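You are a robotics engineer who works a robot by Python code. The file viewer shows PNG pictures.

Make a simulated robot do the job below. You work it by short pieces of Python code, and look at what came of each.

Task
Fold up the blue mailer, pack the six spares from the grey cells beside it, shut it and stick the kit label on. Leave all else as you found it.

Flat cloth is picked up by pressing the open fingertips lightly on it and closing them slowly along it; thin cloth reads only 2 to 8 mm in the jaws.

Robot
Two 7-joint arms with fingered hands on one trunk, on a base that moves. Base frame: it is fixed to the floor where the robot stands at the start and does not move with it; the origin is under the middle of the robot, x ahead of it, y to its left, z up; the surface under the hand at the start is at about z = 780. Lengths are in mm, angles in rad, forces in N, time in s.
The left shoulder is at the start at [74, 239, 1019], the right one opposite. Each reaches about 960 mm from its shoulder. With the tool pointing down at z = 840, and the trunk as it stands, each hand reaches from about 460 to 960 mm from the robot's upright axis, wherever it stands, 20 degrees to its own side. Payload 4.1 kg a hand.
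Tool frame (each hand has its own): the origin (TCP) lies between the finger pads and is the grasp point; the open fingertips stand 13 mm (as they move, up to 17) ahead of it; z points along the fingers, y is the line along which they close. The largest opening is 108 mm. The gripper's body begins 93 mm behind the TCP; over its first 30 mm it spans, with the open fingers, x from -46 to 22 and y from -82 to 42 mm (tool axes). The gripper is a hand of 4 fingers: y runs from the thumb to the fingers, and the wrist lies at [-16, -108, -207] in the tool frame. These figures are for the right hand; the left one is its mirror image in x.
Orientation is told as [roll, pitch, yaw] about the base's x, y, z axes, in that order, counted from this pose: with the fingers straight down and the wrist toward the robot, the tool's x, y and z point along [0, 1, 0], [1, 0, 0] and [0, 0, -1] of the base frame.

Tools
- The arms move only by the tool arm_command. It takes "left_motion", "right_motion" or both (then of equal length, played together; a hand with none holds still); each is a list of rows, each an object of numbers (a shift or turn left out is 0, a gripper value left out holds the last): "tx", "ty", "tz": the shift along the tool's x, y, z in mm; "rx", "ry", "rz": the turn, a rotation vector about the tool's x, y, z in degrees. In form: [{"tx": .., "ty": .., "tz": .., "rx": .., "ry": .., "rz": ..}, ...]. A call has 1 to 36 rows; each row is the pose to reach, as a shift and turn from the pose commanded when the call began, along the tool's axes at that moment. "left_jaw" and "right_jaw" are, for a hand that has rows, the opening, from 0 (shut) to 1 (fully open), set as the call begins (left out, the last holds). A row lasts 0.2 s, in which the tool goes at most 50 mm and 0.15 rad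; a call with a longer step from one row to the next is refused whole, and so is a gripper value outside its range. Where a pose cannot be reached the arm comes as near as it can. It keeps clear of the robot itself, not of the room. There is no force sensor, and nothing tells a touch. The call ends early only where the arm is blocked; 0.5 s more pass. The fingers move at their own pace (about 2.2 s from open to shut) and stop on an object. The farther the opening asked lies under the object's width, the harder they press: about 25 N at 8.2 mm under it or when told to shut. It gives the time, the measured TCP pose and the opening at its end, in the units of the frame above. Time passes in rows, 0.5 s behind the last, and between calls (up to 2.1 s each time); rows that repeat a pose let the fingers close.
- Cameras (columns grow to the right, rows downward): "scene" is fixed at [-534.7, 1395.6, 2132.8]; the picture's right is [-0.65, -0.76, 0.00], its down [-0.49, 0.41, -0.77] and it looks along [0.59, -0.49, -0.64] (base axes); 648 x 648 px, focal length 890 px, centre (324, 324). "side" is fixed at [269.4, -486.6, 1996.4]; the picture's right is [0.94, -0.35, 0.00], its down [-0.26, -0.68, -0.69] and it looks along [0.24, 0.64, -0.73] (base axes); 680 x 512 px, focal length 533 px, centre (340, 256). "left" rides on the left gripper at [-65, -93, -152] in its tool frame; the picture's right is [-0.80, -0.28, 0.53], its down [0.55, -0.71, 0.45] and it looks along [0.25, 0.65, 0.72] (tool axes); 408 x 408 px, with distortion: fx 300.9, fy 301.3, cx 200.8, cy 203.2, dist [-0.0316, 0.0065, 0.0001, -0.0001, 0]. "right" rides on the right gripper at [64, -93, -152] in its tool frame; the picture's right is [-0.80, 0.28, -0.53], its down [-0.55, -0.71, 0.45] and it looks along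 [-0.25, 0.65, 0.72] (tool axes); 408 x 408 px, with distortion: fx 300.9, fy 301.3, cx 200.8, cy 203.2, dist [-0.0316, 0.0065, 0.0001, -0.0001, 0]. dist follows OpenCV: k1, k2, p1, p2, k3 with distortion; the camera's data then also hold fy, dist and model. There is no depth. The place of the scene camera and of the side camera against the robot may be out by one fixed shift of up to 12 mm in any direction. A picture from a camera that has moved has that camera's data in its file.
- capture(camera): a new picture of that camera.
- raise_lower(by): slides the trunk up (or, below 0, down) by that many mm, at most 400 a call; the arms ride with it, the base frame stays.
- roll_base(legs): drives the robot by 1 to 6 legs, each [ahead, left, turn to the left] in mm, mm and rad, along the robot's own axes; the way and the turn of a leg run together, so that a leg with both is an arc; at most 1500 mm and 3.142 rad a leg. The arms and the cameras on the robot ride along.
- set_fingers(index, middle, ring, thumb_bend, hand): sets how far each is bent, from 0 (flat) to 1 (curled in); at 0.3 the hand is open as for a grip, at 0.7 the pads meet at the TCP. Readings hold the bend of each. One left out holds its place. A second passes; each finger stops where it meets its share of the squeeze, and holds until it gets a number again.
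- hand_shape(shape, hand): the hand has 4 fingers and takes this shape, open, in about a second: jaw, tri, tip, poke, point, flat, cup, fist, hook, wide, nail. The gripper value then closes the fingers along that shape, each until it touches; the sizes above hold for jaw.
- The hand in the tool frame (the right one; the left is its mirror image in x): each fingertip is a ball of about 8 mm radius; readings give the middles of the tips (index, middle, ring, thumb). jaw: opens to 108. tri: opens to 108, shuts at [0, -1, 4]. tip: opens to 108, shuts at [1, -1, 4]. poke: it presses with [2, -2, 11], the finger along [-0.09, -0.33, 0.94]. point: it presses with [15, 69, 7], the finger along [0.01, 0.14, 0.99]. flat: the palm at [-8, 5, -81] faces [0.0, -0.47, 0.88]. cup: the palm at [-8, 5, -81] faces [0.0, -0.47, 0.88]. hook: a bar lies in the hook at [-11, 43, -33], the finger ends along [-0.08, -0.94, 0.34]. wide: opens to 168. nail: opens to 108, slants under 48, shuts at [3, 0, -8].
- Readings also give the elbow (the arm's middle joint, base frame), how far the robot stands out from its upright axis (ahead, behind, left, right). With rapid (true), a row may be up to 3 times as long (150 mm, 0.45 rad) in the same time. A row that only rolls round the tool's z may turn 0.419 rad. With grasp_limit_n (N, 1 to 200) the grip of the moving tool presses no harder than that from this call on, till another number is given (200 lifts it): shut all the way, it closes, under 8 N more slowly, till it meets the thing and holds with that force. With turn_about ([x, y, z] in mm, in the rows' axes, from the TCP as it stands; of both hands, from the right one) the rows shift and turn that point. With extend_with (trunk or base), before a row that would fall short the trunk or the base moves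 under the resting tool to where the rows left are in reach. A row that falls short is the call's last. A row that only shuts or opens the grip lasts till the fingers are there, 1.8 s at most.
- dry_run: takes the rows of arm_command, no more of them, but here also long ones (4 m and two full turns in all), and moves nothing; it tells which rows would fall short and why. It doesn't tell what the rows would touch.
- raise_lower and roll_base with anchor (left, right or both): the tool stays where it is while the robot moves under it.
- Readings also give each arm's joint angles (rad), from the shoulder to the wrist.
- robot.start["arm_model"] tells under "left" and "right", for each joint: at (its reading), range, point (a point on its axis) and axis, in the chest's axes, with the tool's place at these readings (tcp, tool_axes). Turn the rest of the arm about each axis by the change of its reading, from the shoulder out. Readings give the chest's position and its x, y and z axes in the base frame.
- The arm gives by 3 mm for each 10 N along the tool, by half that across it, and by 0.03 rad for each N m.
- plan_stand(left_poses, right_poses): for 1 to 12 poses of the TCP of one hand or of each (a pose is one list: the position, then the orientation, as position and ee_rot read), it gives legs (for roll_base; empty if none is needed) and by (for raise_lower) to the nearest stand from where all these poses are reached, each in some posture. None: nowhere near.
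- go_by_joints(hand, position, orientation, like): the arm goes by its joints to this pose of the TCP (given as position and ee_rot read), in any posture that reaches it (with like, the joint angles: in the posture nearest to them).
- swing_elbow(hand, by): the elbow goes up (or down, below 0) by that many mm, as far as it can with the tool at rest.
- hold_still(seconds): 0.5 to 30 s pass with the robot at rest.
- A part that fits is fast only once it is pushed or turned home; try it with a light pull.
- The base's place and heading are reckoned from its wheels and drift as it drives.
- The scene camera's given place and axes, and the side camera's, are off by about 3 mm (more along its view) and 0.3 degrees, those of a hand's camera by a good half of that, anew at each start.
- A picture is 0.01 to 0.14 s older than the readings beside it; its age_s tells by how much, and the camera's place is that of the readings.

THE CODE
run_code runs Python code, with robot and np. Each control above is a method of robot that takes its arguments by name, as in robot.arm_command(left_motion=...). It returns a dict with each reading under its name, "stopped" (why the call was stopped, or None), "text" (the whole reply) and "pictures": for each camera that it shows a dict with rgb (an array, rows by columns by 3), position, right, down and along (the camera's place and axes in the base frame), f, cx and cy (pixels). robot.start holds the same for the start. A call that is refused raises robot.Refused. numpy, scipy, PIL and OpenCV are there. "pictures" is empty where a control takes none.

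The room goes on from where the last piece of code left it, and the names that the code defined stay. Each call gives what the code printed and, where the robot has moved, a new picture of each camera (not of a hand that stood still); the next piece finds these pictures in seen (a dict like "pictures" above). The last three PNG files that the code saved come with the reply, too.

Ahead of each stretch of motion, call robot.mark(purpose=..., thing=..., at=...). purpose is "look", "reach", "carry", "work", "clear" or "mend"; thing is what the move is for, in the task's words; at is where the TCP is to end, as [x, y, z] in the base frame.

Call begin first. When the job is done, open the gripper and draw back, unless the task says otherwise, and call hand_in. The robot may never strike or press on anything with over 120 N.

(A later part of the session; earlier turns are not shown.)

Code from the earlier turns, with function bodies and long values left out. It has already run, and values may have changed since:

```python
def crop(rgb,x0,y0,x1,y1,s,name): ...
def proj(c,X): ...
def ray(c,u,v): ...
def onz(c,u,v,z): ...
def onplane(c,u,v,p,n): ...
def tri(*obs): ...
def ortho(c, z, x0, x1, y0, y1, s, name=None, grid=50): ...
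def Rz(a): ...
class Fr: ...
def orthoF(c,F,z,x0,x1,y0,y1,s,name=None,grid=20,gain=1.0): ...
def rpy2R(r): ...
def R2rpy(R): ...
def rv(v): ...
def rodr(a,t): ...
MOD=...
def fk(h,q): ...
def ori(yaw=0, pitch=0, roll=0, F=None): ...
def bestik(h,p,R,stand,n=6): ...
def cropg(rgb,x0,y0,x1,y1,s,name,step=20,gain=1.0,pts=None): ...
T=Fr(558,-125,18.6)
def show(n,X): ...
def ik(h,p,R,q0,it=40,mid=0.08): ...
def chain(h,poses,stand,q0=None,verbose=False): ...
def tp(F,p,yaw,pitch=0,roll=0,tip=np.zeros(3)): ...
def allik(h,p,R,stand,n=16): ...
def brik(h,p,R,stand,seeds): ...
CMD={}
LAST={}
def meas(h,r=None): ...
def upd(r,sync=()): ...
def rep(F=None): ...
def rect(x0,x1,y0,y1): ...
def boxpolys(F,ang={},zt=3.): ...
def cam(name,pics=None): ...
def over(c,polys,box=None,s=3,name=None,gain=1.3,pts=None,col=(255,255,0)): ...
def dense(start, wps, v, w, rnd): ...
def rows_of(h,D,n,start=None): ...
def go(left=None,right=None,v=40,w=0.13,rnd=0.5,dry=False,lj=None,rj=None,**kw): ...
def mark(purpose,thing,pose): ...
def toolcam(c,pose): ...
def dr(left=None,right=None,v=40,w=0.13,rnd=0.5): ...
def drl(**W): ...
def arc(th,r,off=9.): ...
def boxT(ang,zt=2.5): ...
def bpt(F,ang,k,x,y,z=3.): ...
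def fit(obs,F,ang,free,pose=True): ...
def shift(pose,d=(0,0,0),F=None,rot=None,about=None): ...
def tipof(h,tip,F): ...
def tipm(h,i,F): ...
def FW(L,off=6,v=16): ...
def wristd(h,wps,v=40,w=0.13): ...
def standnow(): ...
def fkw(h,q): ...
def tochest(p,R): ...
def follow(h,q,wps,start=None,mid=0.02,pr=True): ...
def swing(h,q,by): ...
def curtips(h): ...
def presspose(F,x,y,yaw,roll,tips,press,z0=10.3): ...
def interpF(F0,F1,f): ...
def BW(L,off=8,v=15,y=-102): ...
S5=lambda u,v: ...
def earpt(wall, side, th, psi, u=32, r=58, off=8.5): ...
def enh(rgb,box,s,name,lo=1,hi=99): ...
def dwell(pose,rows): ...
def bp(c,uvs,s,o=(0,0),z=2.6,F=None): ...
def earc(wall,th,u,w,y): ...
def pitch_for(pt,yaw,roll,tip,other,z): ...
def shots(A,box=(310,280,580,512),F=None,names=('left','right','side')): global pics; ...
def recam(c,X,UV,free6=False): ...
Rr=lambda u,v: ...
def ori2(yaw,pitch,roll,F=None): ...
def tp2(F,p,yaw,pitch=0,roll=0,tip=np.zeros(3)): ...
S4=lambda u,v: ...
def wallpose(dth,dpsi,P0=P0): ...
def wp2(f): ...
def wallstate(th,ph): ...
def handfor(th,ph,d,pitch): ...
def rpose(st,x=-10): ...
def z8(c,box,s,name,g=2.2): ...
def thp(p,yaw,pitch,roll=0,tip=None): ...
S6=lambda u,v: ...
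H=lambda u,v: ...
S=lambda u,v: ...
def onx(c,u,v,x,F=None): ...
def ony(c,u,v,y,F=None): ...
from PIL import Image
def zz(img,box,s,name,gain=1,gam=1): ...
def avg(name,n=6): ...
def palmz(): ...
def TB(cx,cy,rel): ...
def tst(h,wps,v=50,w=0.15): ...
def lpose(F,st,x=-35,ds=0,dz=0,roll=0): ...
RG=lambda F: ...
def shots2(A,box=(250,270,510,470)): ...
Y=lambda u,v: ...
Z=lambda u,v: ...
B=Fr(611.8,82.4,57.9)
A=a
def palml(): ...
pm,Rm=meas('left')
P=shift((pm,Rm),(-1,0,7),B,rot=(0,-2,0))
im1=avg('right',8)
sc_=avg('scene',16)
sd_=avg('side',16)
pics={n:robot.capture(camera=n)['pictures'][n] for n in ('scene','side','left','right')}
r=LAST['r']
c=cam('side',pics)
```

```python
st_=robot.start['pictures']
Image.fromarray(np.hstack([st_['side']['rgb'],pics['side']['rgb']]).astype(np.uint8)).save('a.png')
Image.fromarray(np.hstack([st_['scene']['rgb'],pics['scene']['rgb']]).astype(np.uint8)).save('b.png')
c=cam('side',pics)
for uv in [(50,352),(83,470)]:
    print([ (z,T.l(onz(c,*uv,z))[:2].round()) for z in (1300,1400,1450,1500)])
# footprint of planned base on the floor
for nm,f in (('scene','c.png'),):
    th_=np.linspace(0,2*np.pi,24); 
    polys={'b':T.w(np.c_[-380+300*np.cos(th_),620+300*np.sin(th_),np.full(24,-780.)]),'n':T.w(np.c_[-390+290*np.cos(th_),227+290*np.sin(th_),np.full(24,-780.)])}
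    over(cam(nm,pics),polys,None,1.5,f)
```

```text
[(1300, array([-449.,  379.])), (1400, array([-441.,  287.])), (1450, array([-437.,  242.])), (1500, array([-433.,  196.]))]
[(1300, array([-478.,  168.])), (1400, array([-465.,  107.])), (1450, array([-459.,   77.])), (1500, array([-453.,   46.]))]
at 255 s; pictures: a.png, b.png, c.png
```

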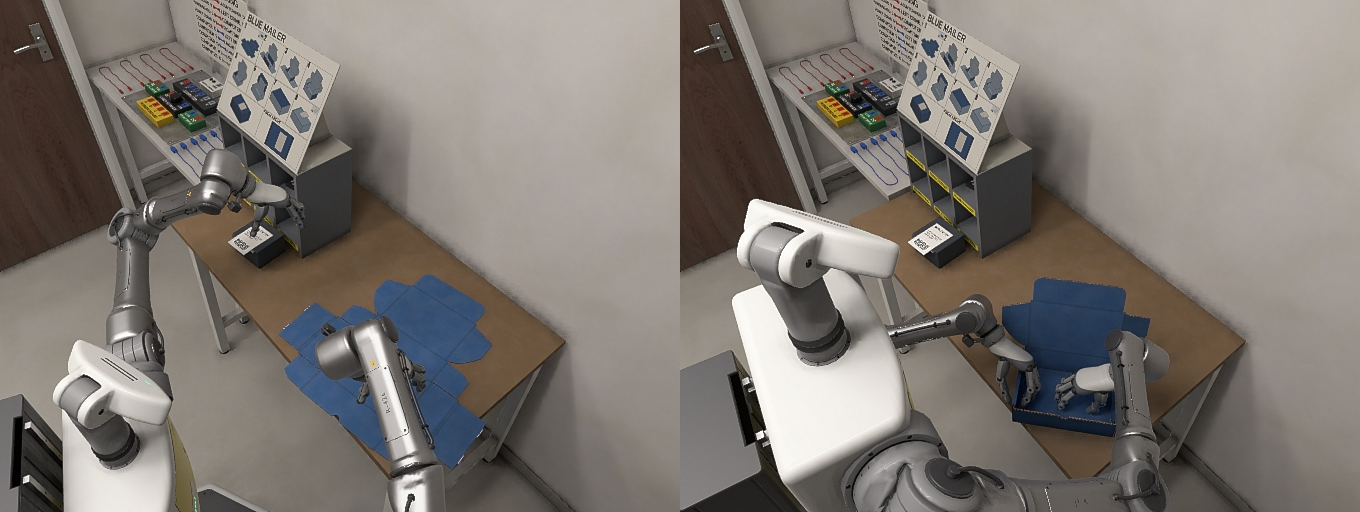

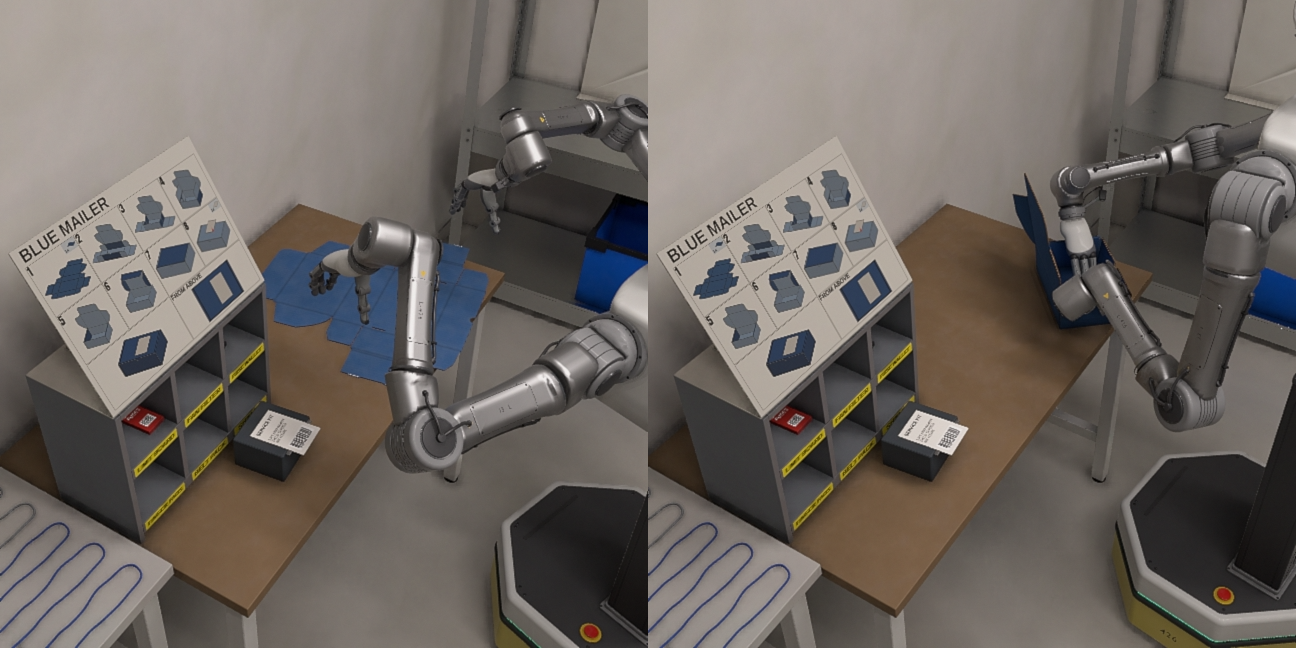

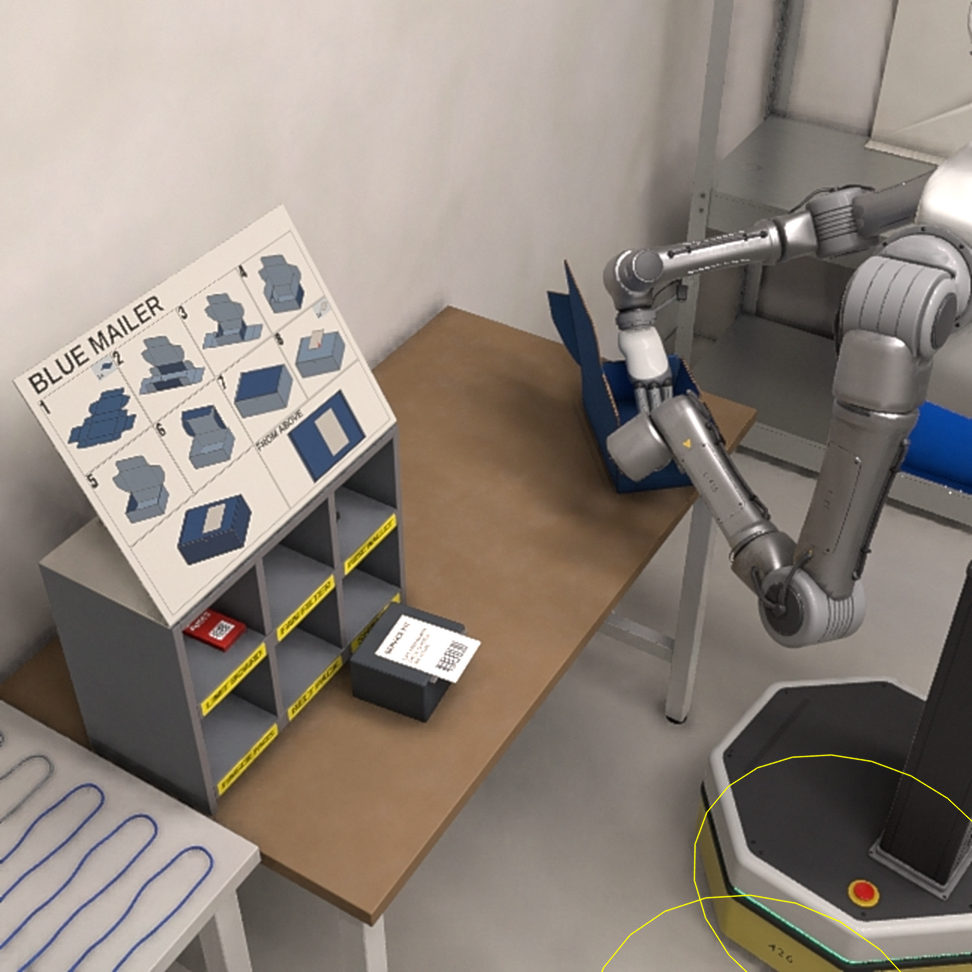

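```python
B=Fr(*B.w((-2.5,0,0))[:2],np.degrees(B.a))
print(T.l(B.o),np.degrees(B.a-T.a))
B2=TB(150,370,0)
Lg=lambda F,z=56: tp2(F,(-15,117,z),-90,2,5)
wl=[Lg(B)]+[Lg(interpF(B,B2,f)) for f in (0.25,0.5,0.75,1)]
print(dr(left=wl)); print(wristd('left',wl))
pr,Rr=CMD['right']
wr=[shift((pr,Rr),(0,0,110),B),tp2(T,(70,30,200),85,8,0),tp2(T,(10,-120,240),35,12,0)]
print(dr(right=wr)); print(wristd('right',wr))
r=LAST['r']; print([k for k in r.keys()])
```

```text
[115.20750068 177.82370521   0.        ] 39.3
n=15 every row is in reach
[461, 448, 430, 413, 398, 385, 377, 380, 391, 410, 434, 463, 494, 515, 518]
n=18 every row is in reach
[656, 643, 624, 606, 581, 554, 528, 501, 475, 451, 429, 409, 390, 373, 358, 344, 336, 335]
['stopped', 'text', 'clock', 'left_position', 'left_ee_rot', 'left_finger_gap', 'left_shape', 'left_bend', 'left_fingertips', 'left_joint angles', 'left_elbow', 'right_position', 'right_ee_rot', 'right_finger_gap', 'right_shape', 'right_bend', 'right_fingertips', 'right_joint angles', 'right_elbow', "left joints allow a turn about the tool's z of", 'trunk travel left (down, up)', 'robot x, y, heading', 'stands out', 'chest position', 'chest axes', 'pictures']
at 255 s; pictures: scene, side
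```

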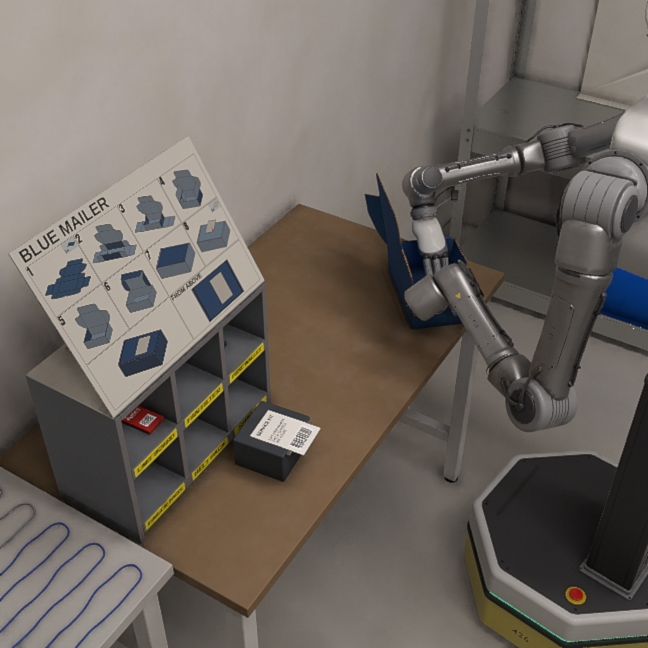

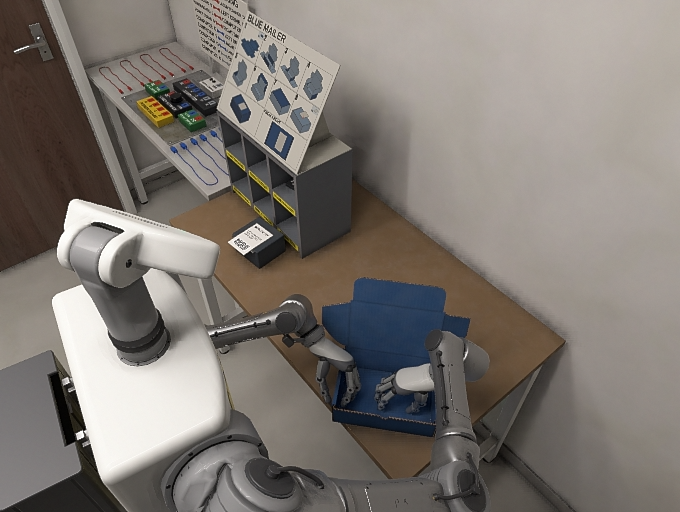

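```python
P=Lg(B)
mark('reach','blue mailer: left wall',P)
r=go(left=[P],w=0.125,rnd=0.4)
rep(B); shots2(A)
```

```text
t 256.7 stopped None base [115.6, -34.8, 0.173] chest z 1314.0
left tcp [-14.8 116.2  55.6] err [ 0.2 -0.8 -0.4] [-0.3 -0.2  0. ] gap 23.3 bend [0.62, 0.61, 0.61, 0.62] 
   tips [[-23.1, 95.9, 51.9], [-4.7, 96.4, 53.0], [13.3, 96.3, 58.4], [-13.5, 136.0, 52.1]] 
   q [-0.162, 0.264, -0.651, 2.251, 0.079, -1.272, -0.077]
right tcp [-25.1 -46.1  16.1] err [ 0.2 -0.   6.6] [ 0.2  0.  -0.2] gap 53.5 bend [0.34, 0.31, 0.33, 0.68] 
   tips [[-32.8, 11.0, 14.0], [-14.7, 14.8, 12.7], [2.2, 11.7, 14.7], [-27.1, -57.0, 14.0]] 
   q [0.838, 0.339, -1.023, 1.299, 1.56, -1.485, -1.447]
at 257 s; pictures: scene, left, side, a.png, b.png, c.png
```

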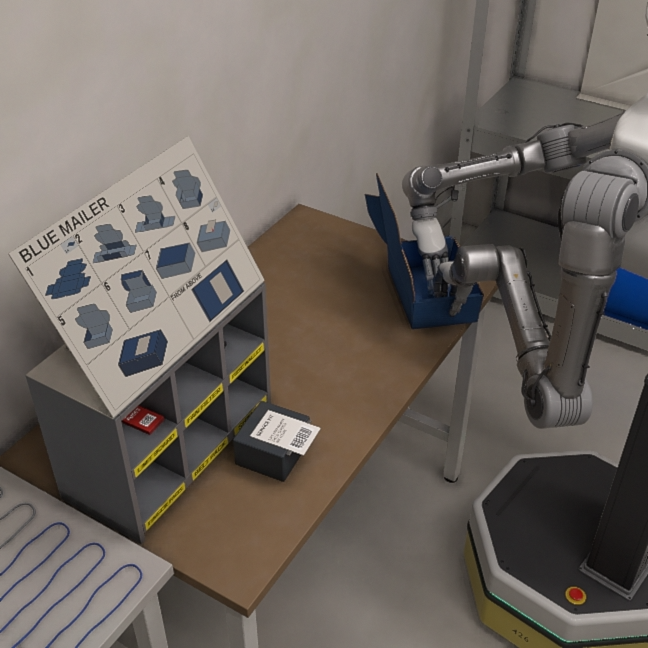

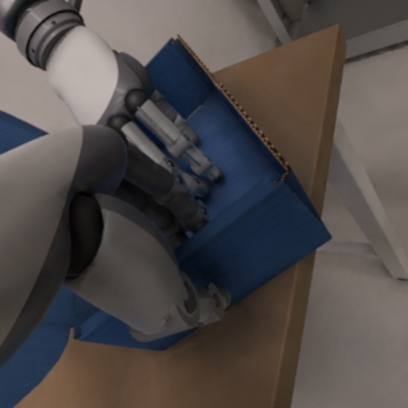

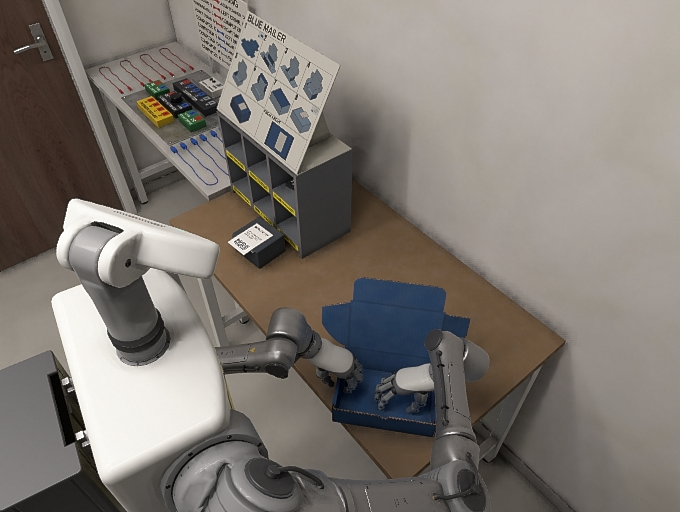

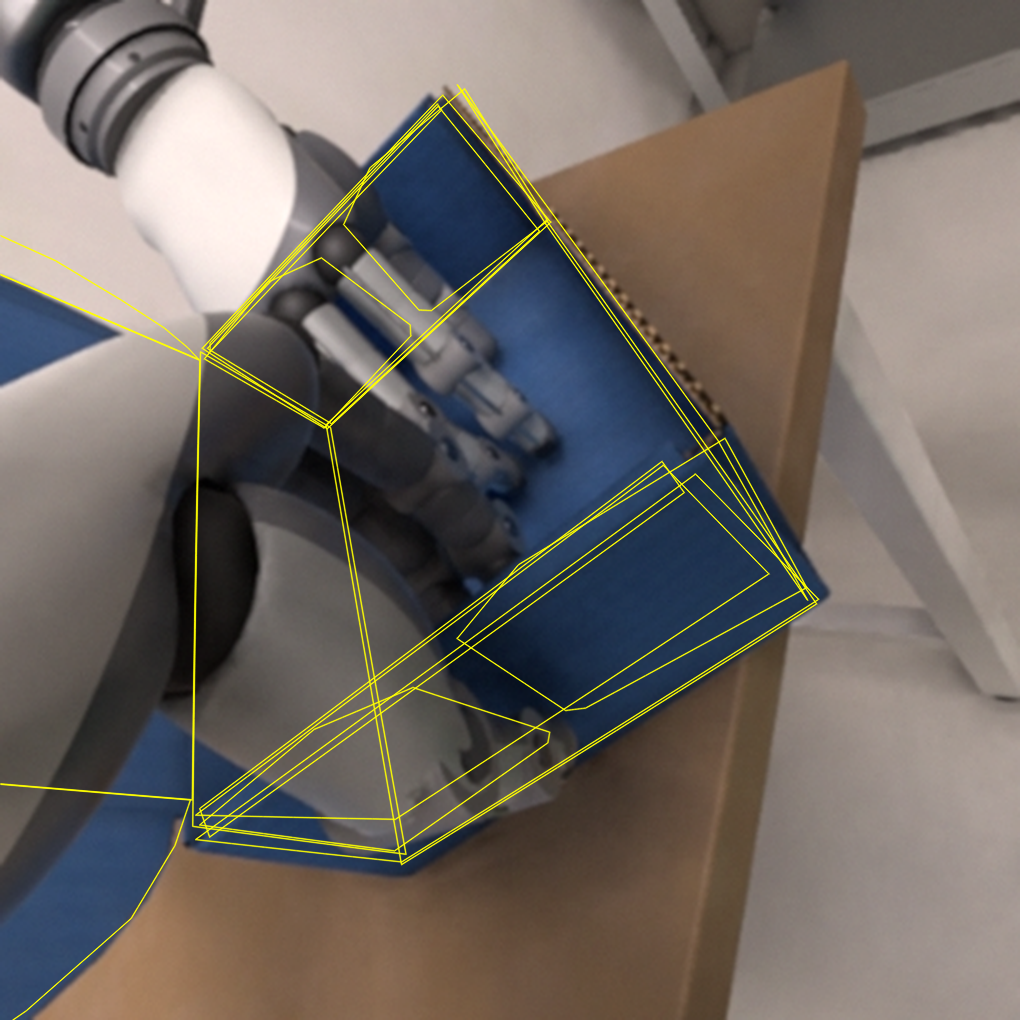

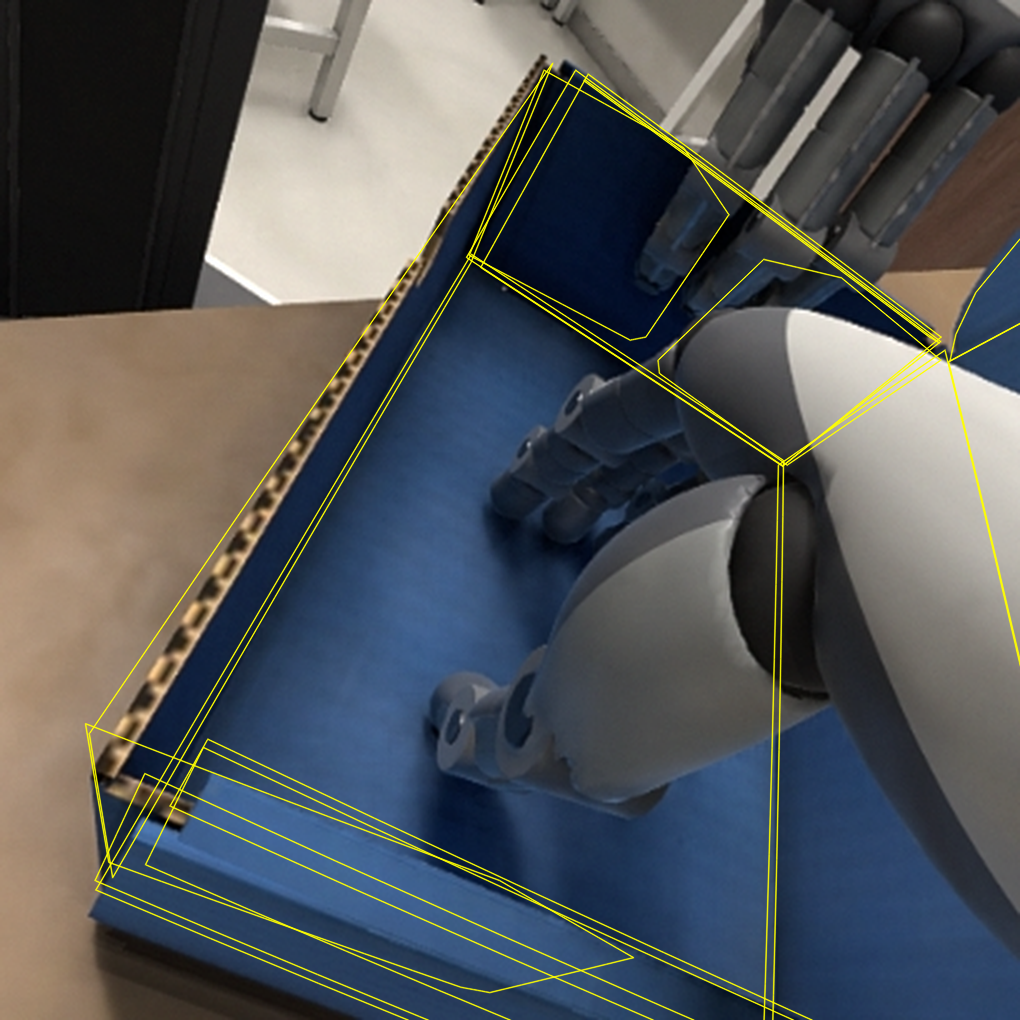

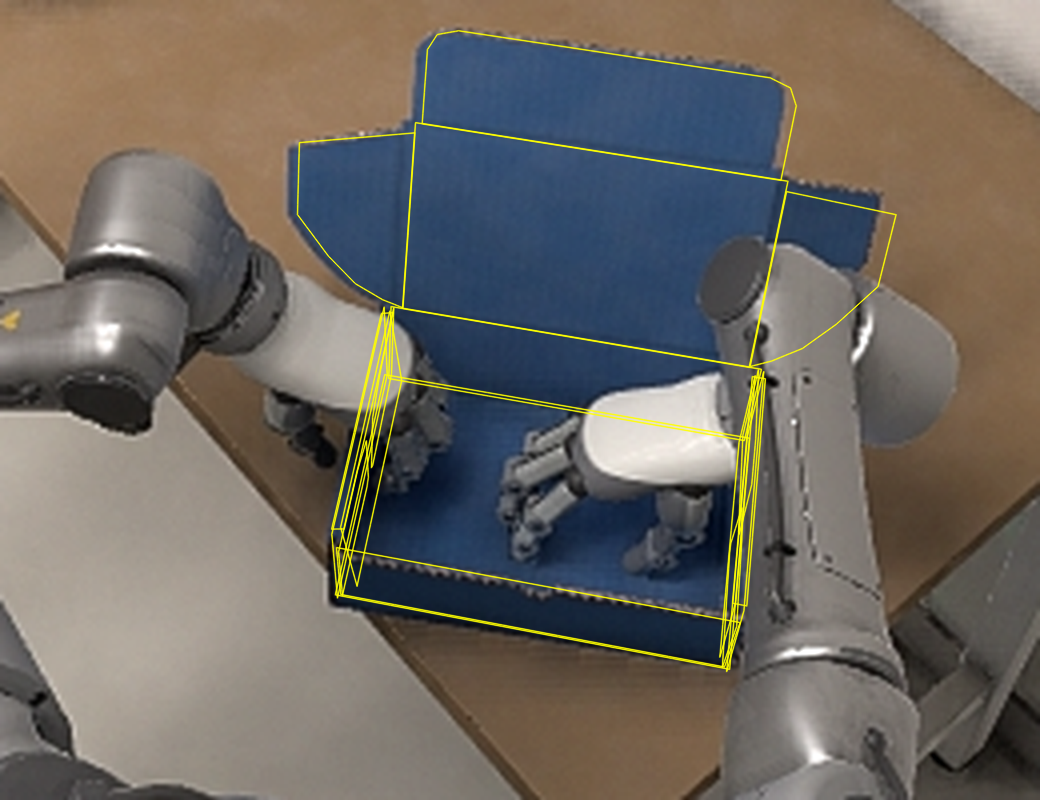

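```python
P0=CMD['left']
wl=[dwell(P0,6)]+[(*Lg(interpF(B,B2,f),56.3),v_) for f,v_ in ((0.08,12),(0.25,22),(0.5,26),(0.75,26),(0.93,22),(1,12))]
pr,Rr=CMD['right']
wr=[(*shift((pr,Rr),(0,0,12),B),12),(*shift((pr,Rr),(-3,0,110),B),36),tp2(T,(70,30,190),85,8,0),tp2(T,(50,-110,190),35,12,0)]
print(dense(CMD['left'],wl,40,0.13,0.5)[2],dense(CMD['right'],wr,40,0.13,0.5)[2],wristd('right',wr))
print(dr(left=wl,right=wr))
mark('carry','blue mailer: slide it fully onto the table beside the cells',wl[-1])
r=go(left=wl,right=wr,lj=0,grasp_limit_n=12)
B=B2
rep(B); shots(A,box=(250,220,510,440))
```

```text
20.488191775861967 18.951011066643574 [659, 654, 640, 623, 605, 581, 556, 530, 505, 480, 457, 441, 428, 417, 406, 396, 388, 383, 382]
n=21 every row is in reach
t 262.8 stopped None base [115.6, -34.8, 0.173] chest z 1315.1
left tcp [-17.4 117.2  57.5] err [-2.4  0.2  1.2] [ 0.2  0.  -0. ] gap 5.6 bend [0.68, 0.69, 0.7, 0.67] 
   tips [[-25.3, 107.3, 52.8], [-6.9, 107.6, 54.7], [9.3, 109.3, 59.1], [-18.7, 127.9, 54.8]] 
   q [0.079, 0.955, -0.34, 1.936, 1.436, -1.129, -1.051]
right tcp [-100.2 -480.7  192.7] err [-0.2 -0.7  2.7] [-0.1 -0.1  0.1] gap 54.9 bend [0.34, 0.36, 0.33, 0.42] 
   tips [[-58.8, -441.3, 200.6], [-52.1, -455.7, 199.5], [-38.3, -469.5, 204.6], [-109.2, -487.0, 186.6]] 
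   q [-0.01, 0.988, -0.302, 2.375, 0.897, -0.932, 0.065]
at 263 s; pictures: scene, right, left, side, a.png, b.png, c.png
```

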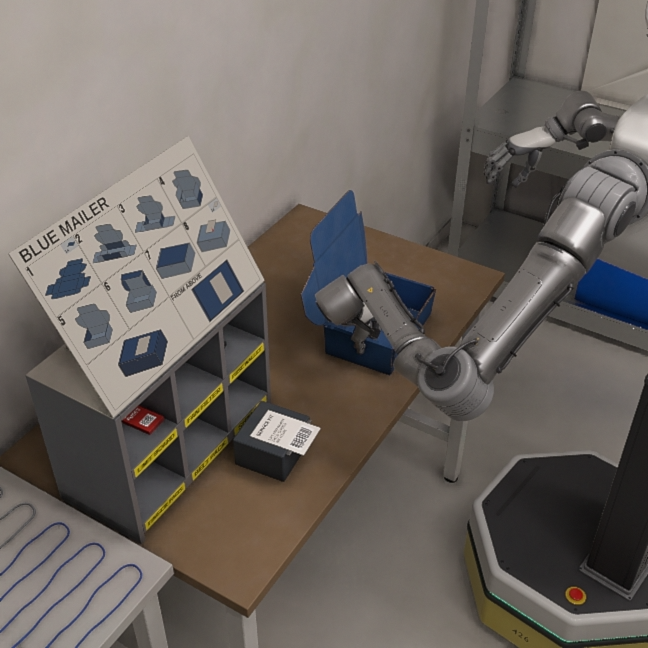

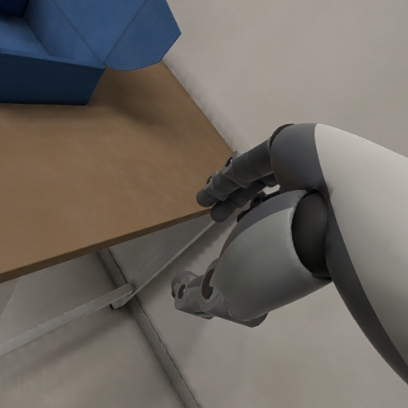

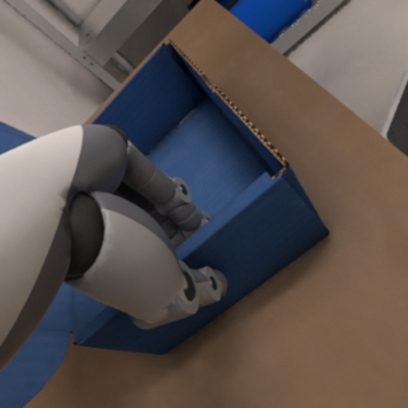

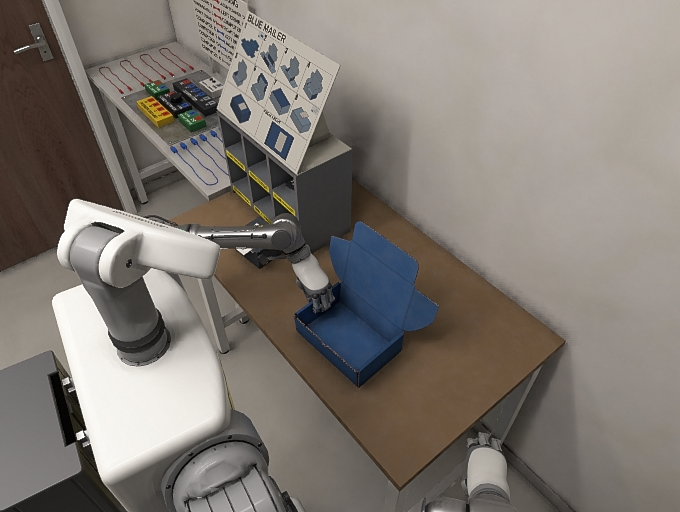

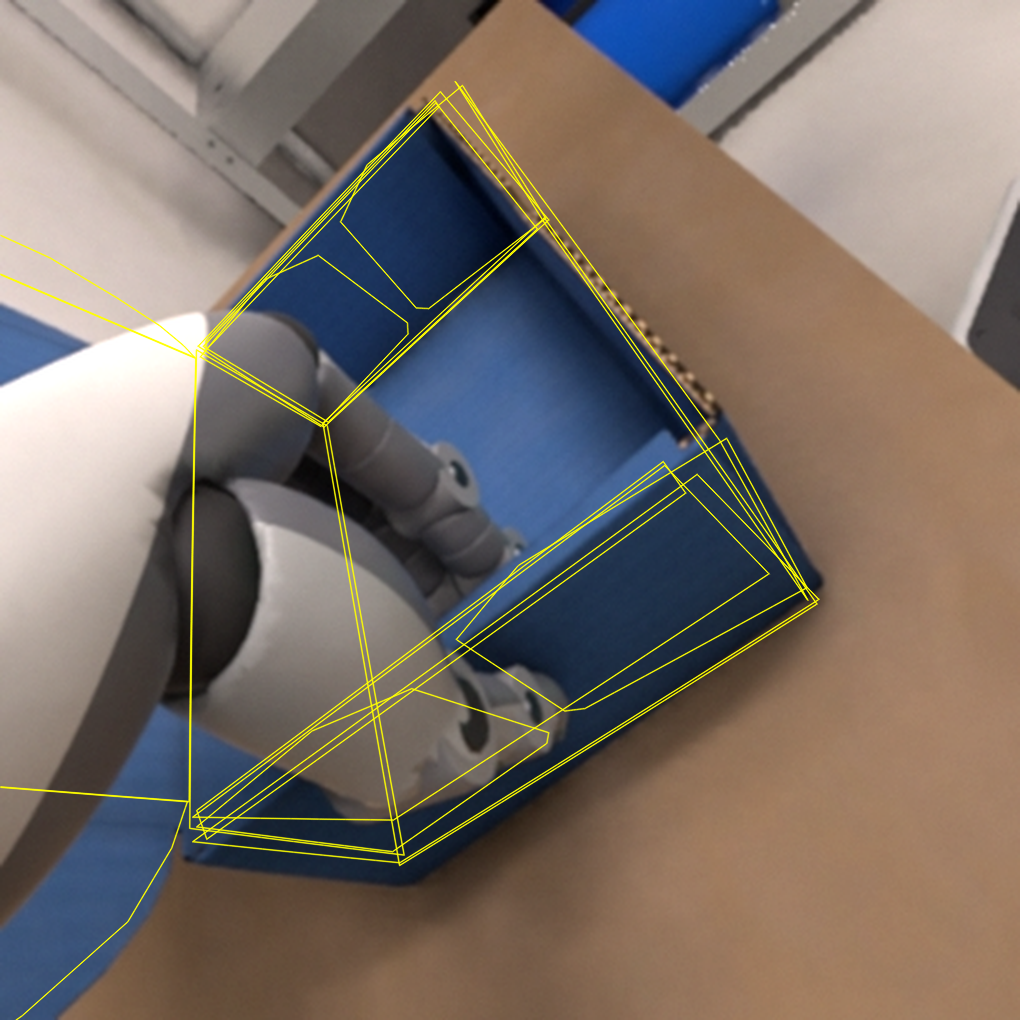

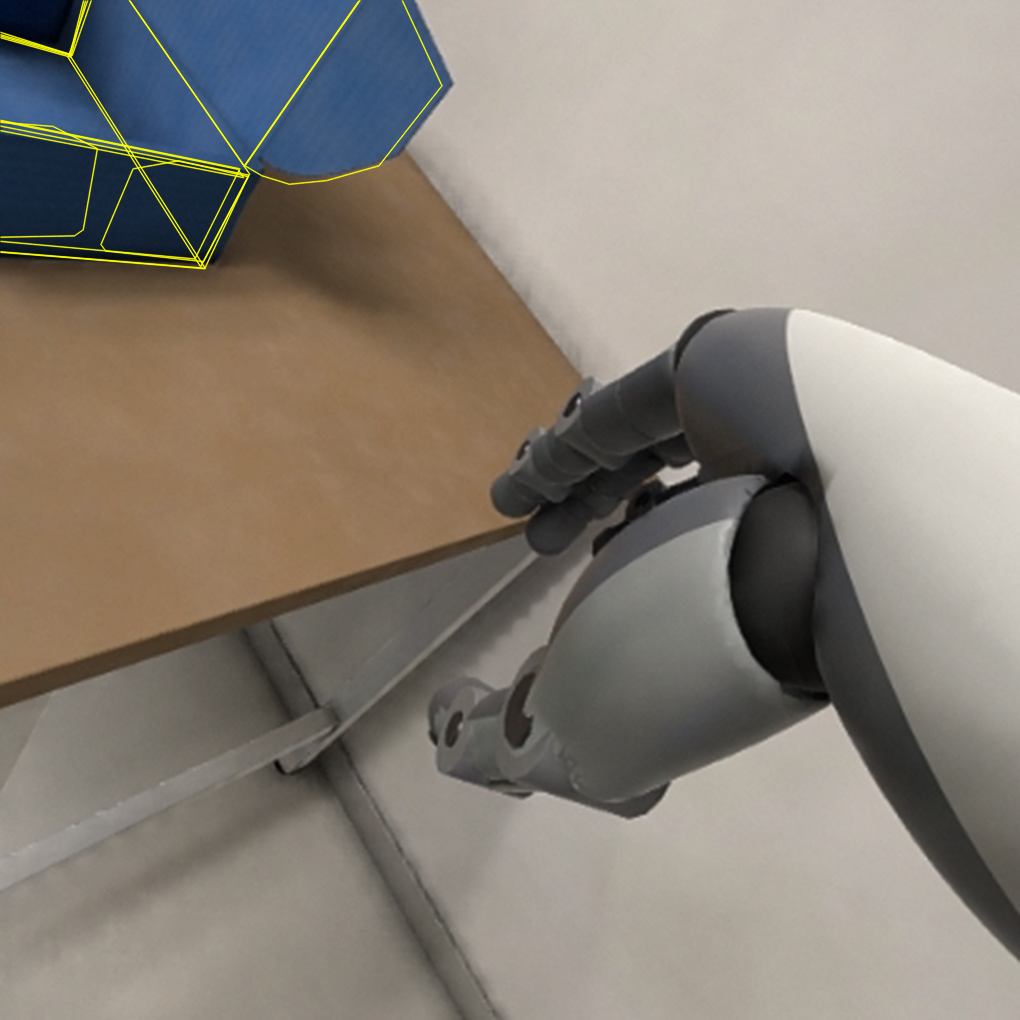

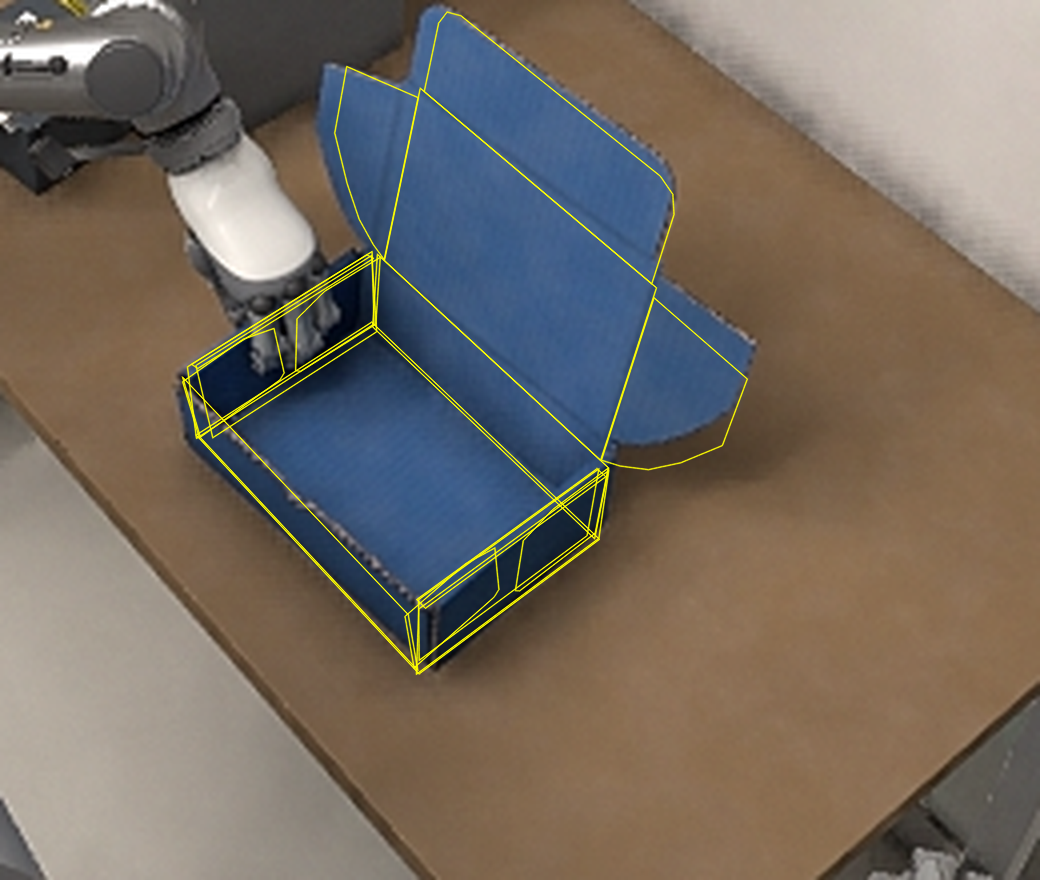

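```python
cs=cam('scene',pics); cd=cam('side',pics)
S=lambda u,v:(100+u/4.5,290+v/4.5); D=lambda u,v:(205+u/6.5,105+v/6.5)
for nm,a_,b_ in [('front right top',(742,0),(602,460)),('top-right floor front right',(738,222),(592,690)),('top-mid floor front right',(550,408),(420,540)),('top-left floor front right',(345,610),(263,398)),('top-left floor front left',(150,812),(136,284)),
   ('low-left floor front right',(383,855),(300,628)),('low-mid floor front right',(578,650),(445,758)),('low-right floor front right',(752,468),(608,920)),('front left top',(68,578),(80,48)),
   ('label far left',(675,657),(337,768)),('label far right',(757,538),(445,848)),('label near right',(993,620),(255,978)),('label near left',(918,743),(148,890)),('disp near-left top',(828,745),(180,840)),('disp far-right top',(735,502),(515,850)),('disp near-right top',(945,572),(345,965))]:
    X,e=tri((cs,*S(*a_)),(cd,*D(*b_))); print(nm,T.l(X).round(),e)
for z in (190,196):
    print([T.l(onz(cs,*S(*p),780+z))[:2].round().tolist() for p in [(100,580),(222,638),(287,570),(178,520)]])
tcL=toolcam(pics['left'],meas('left')); tcR=toolcam(pics['right'],meas('right'))
def vcam(h,pose):
    t=tcL if h=='left' else tcR; d=dict(t); p,R=pose; d['position']=p+R@t['position']
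    for k in ('right','down','along'): d[k]=R@t[k]
    return d
def cellpolys(F=T,x0=245):
    out={}
    for i,yc in enumerate((1045,911,778)):
        for j,z in enumerate((40,188)):
            out[f'c{i}{j}']=F.w(np.array([(x0,yc-62,z),(x0,yc+62,z),(x0,yc+62,z+130),(x0,yc-62,z+130)],float))
            out[f's{i}{j}']=F.w(np.array([(x0+60,yc-30,z+5),(x0+60,yc+30,z+5),(x0+140,yc+30,z+5),(x0+140,yc-30,z+5)],float))
    return out
ims=[]
for P in [tp2(T,(40,1000,260),15,30,0),tp2(T,(40,1000,300),10,45,0),tp2(T,(20,960,200),0,10,0),tp2(T,(40,1020,300),20,35,0)]:
    ims.append(over(vcam('left',P),cellpolys(),None,1.25,None))
Image.fromarray(np.vstack([np.hstack(ims[:2]),np.hstack(ims[2:])])).save('a.png')
```

```text
front right top [242. 703. 319.] [array([-1.3, -1.3]), array([-0.8,  1.1])]
top-right floor front right [239. 711. 195.] [array([1.4, 1.3]), array([ 0.8, -1. ])]
top-mid floor front right [241. 848. 193.] [array([1.6, 1.5]), array([ 0.8, -1. ])]
top-left floor front right [241. 985. 194.] [array([1.5, 1.4]), array([ 0.7, -0.9])]
top-left floor front left [ 241. 1104.  194.] [array([0.9, 0.8]), array([ 0.4, -0.5])]
low-left floor front right [241. 985.  47.] [array([1.2, 1.1]), array([ 0.6, -0.7])]
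low-mid floor front right [239. 850.  51.] [array([0.5, 0.5]), array([ 0.3, -0.3])]
low-right floor front right [238. 713.  47.] [array([1. , 0.8]), array([ 0.5, -0.6])]
front left top [ 242. 1115.  325.] [array([2.4, 2.4]), array([ 1. , -1.4])]
label far left [182. 852.  79.] [array([1.3, 1.1]), array([ 0.7, -0.8])]
label far right [192. 775.  78.] [array([1.4, 1.2]), array([ 0.8, -0.9])]
label near right [ 78. 761.  76.] [array([1.3, 1. ]), array([ 0.7, -0.8])]
label near left [ 68. 839.  78.] [array([1. , 0.8]), array([ 0.5, -0.6])]
disp near-left top [ 99. 859.  77.] [array([1.5, 1.2]), array([ 0.8, -0.9])]
disp far-right top [217. 756.  73.] [array([0.8, 0.7]), array([ 0.4, -0.5])]
disp near-right top [114. 744.  73.] [array([0.8, 0.7]), array([ 0.4, -0.5])]
[[343.0, 1019.0], [280.0, 1018.0], [282.0, 975.0], [338.0, 976.0]]
[[338.0, 1023.0], [276.0, 1022.0], [278.0, 980.0], [333.0, 980.0]]
at 263 s; pictures: a.png
```

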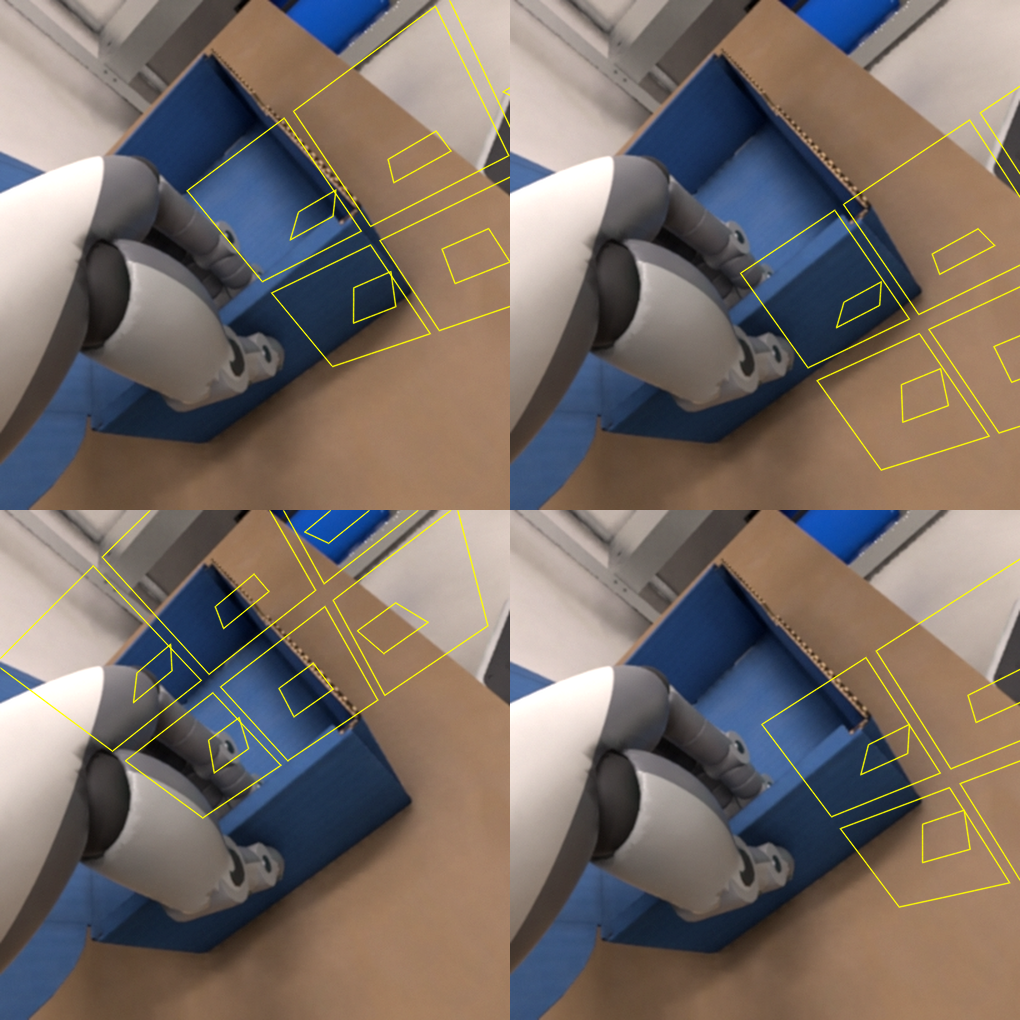

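```python
def cellpolys(F=T,x0=241):
    out={}
    for i,yc in enumerate((1046,910,773)):
        for j,z in enumerate((48,194)):
            out[f'c{i}{j}']=F.w(np.array([(x0,yc-62,z),(x0,yc+62,z),(x0,yc+62,z+122),(x0,yc-62,z+122)],float))
            out[f's{i}{j}']=F.w(np.array([(x0+40,yc-45,z+5),(x0+40,yc+45,z+5),(x0+160,yc+45,z+5),(x0+160,yc-45,z+5)],float))
    return out
ims=[]
for P in [tp2(T,(10,950,250),-8,28,0),tp2(T,(20,940,260),-10,32,0),tp2(T,(20,960,270),-8,30,15),tp2(T,(30,950,240),-10,32,-15)]:
    ims.append(over(vcam('left',P),cellpolys(),None,1.25,None)); print(T.l(vcam('left',P)['position']).round())
Image.fromarray(np.vstack([np.hstack(ims[:2]),np.hstack(ims[2:])])).save('a.png')
```

```text
[-149.  909.  340.]
[-146.  905.  339.]
[-145.  899.  335.]
[-132.  937.  333.]
at 263 s; pictures: a.png
```

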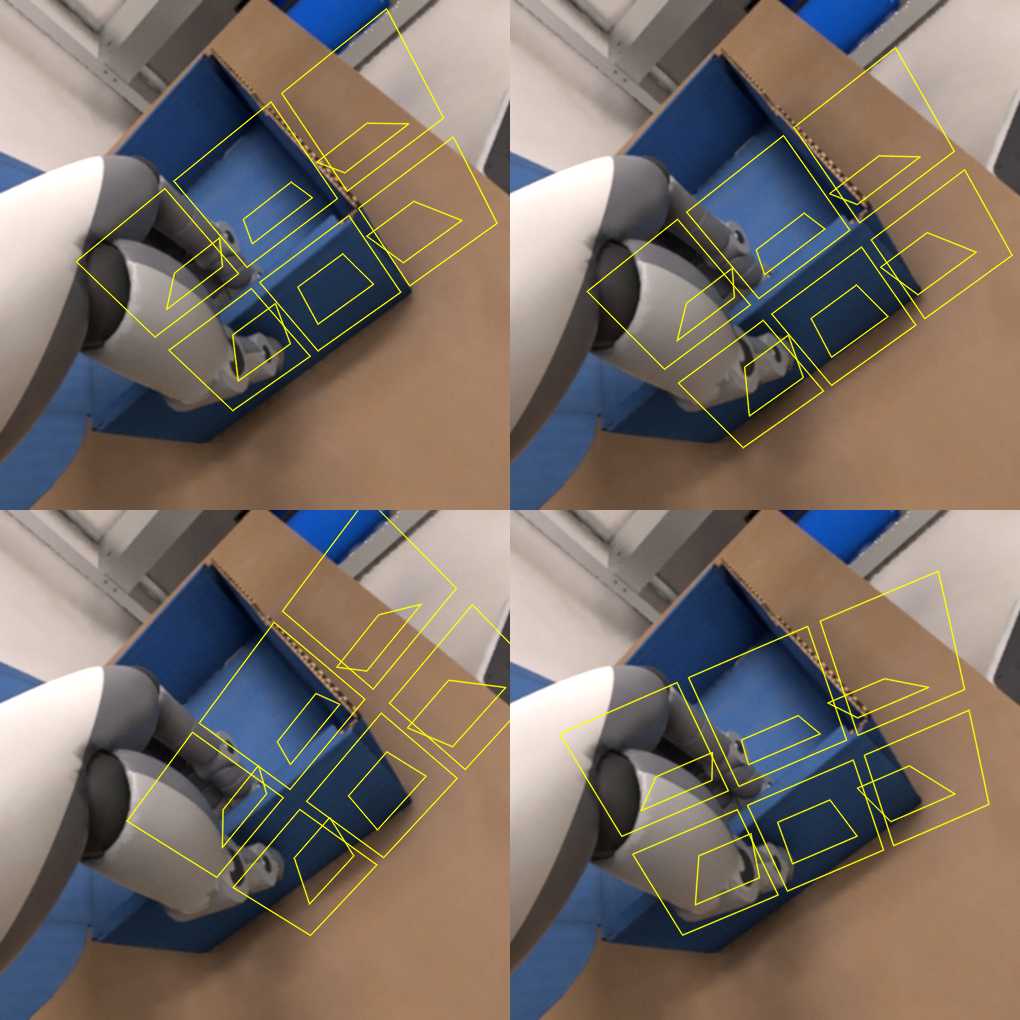

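```python
P0=CMD['left']
wl=[dwell(P0,1.5),(*shift(P0,(0,0,25),B),18),(*shift(P0,(0,8,60),B),30),tp2(T,(150,530,165),-50,15,2),tp2(T,(172,575,200),-5,30,0)]
print(dr(left=wl),wristd('left',wl))
mark('clear','blue mailer',wl[-1])
r=go(left=wl,lj=0.3,grasp_limit_n=200,w=0.14)
rep(T)
pics={n:robot.capture(camera=n)['pictures'][n] for n in ('scene','side','left','right')}
sdB=avg('side',8); zz(sdB,(280,210,450,400),6,'a.png',gain=1.5,gam=0.85)
zz(avg('left',6),(0,0,408,408),2.5,'b.png',gain=1.3)
```

```text
n=19 every row is in reach [520, 520, 517, 509, 499, 490, 482, 474, 465, 455, 445, 433, 420, 407, 396, 385, 375, 370, 369]
t 268.0 stopped None base [115.6, -34.8, 0.173] chest z 1315.2
left tcp [168.7 574.1 199.7] err [-3.3 -0.9 -0.3] [ 0.1  0.2 -0. ] gap 31.3 bend [0.58, 0.58, 0.58, 0.58] 
   tips [[190.6, 563.1, 207.9], [192.2, 580.5, 208.7], [191.6, 599.1, 211.7], [149.5, 577.3, 185.1]] 
   q [-0.262, 0.358, 0.171, 2.321, 0.298, -0.913, 0.148]
right tcp [  49.6 -110.8  192.8] err [-0.4 -0.8  2.8] [-0.1 -0.1  0.1] gap 54.9 bend [0.34, 0.36, 0.33, 0.42] 
   tips [[91.0, -71.5, 200.7], [97.8, -85.8, 199.6], [111.5, -99.6, 204.7], [40.7, -117.1, 186.7]] 
   q [-0.01, 0.988, -0.304, 2.372, 0.897, -0.932, 0.063]
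at 268 s; pictures: scene, left, side, a.png, b.png
```

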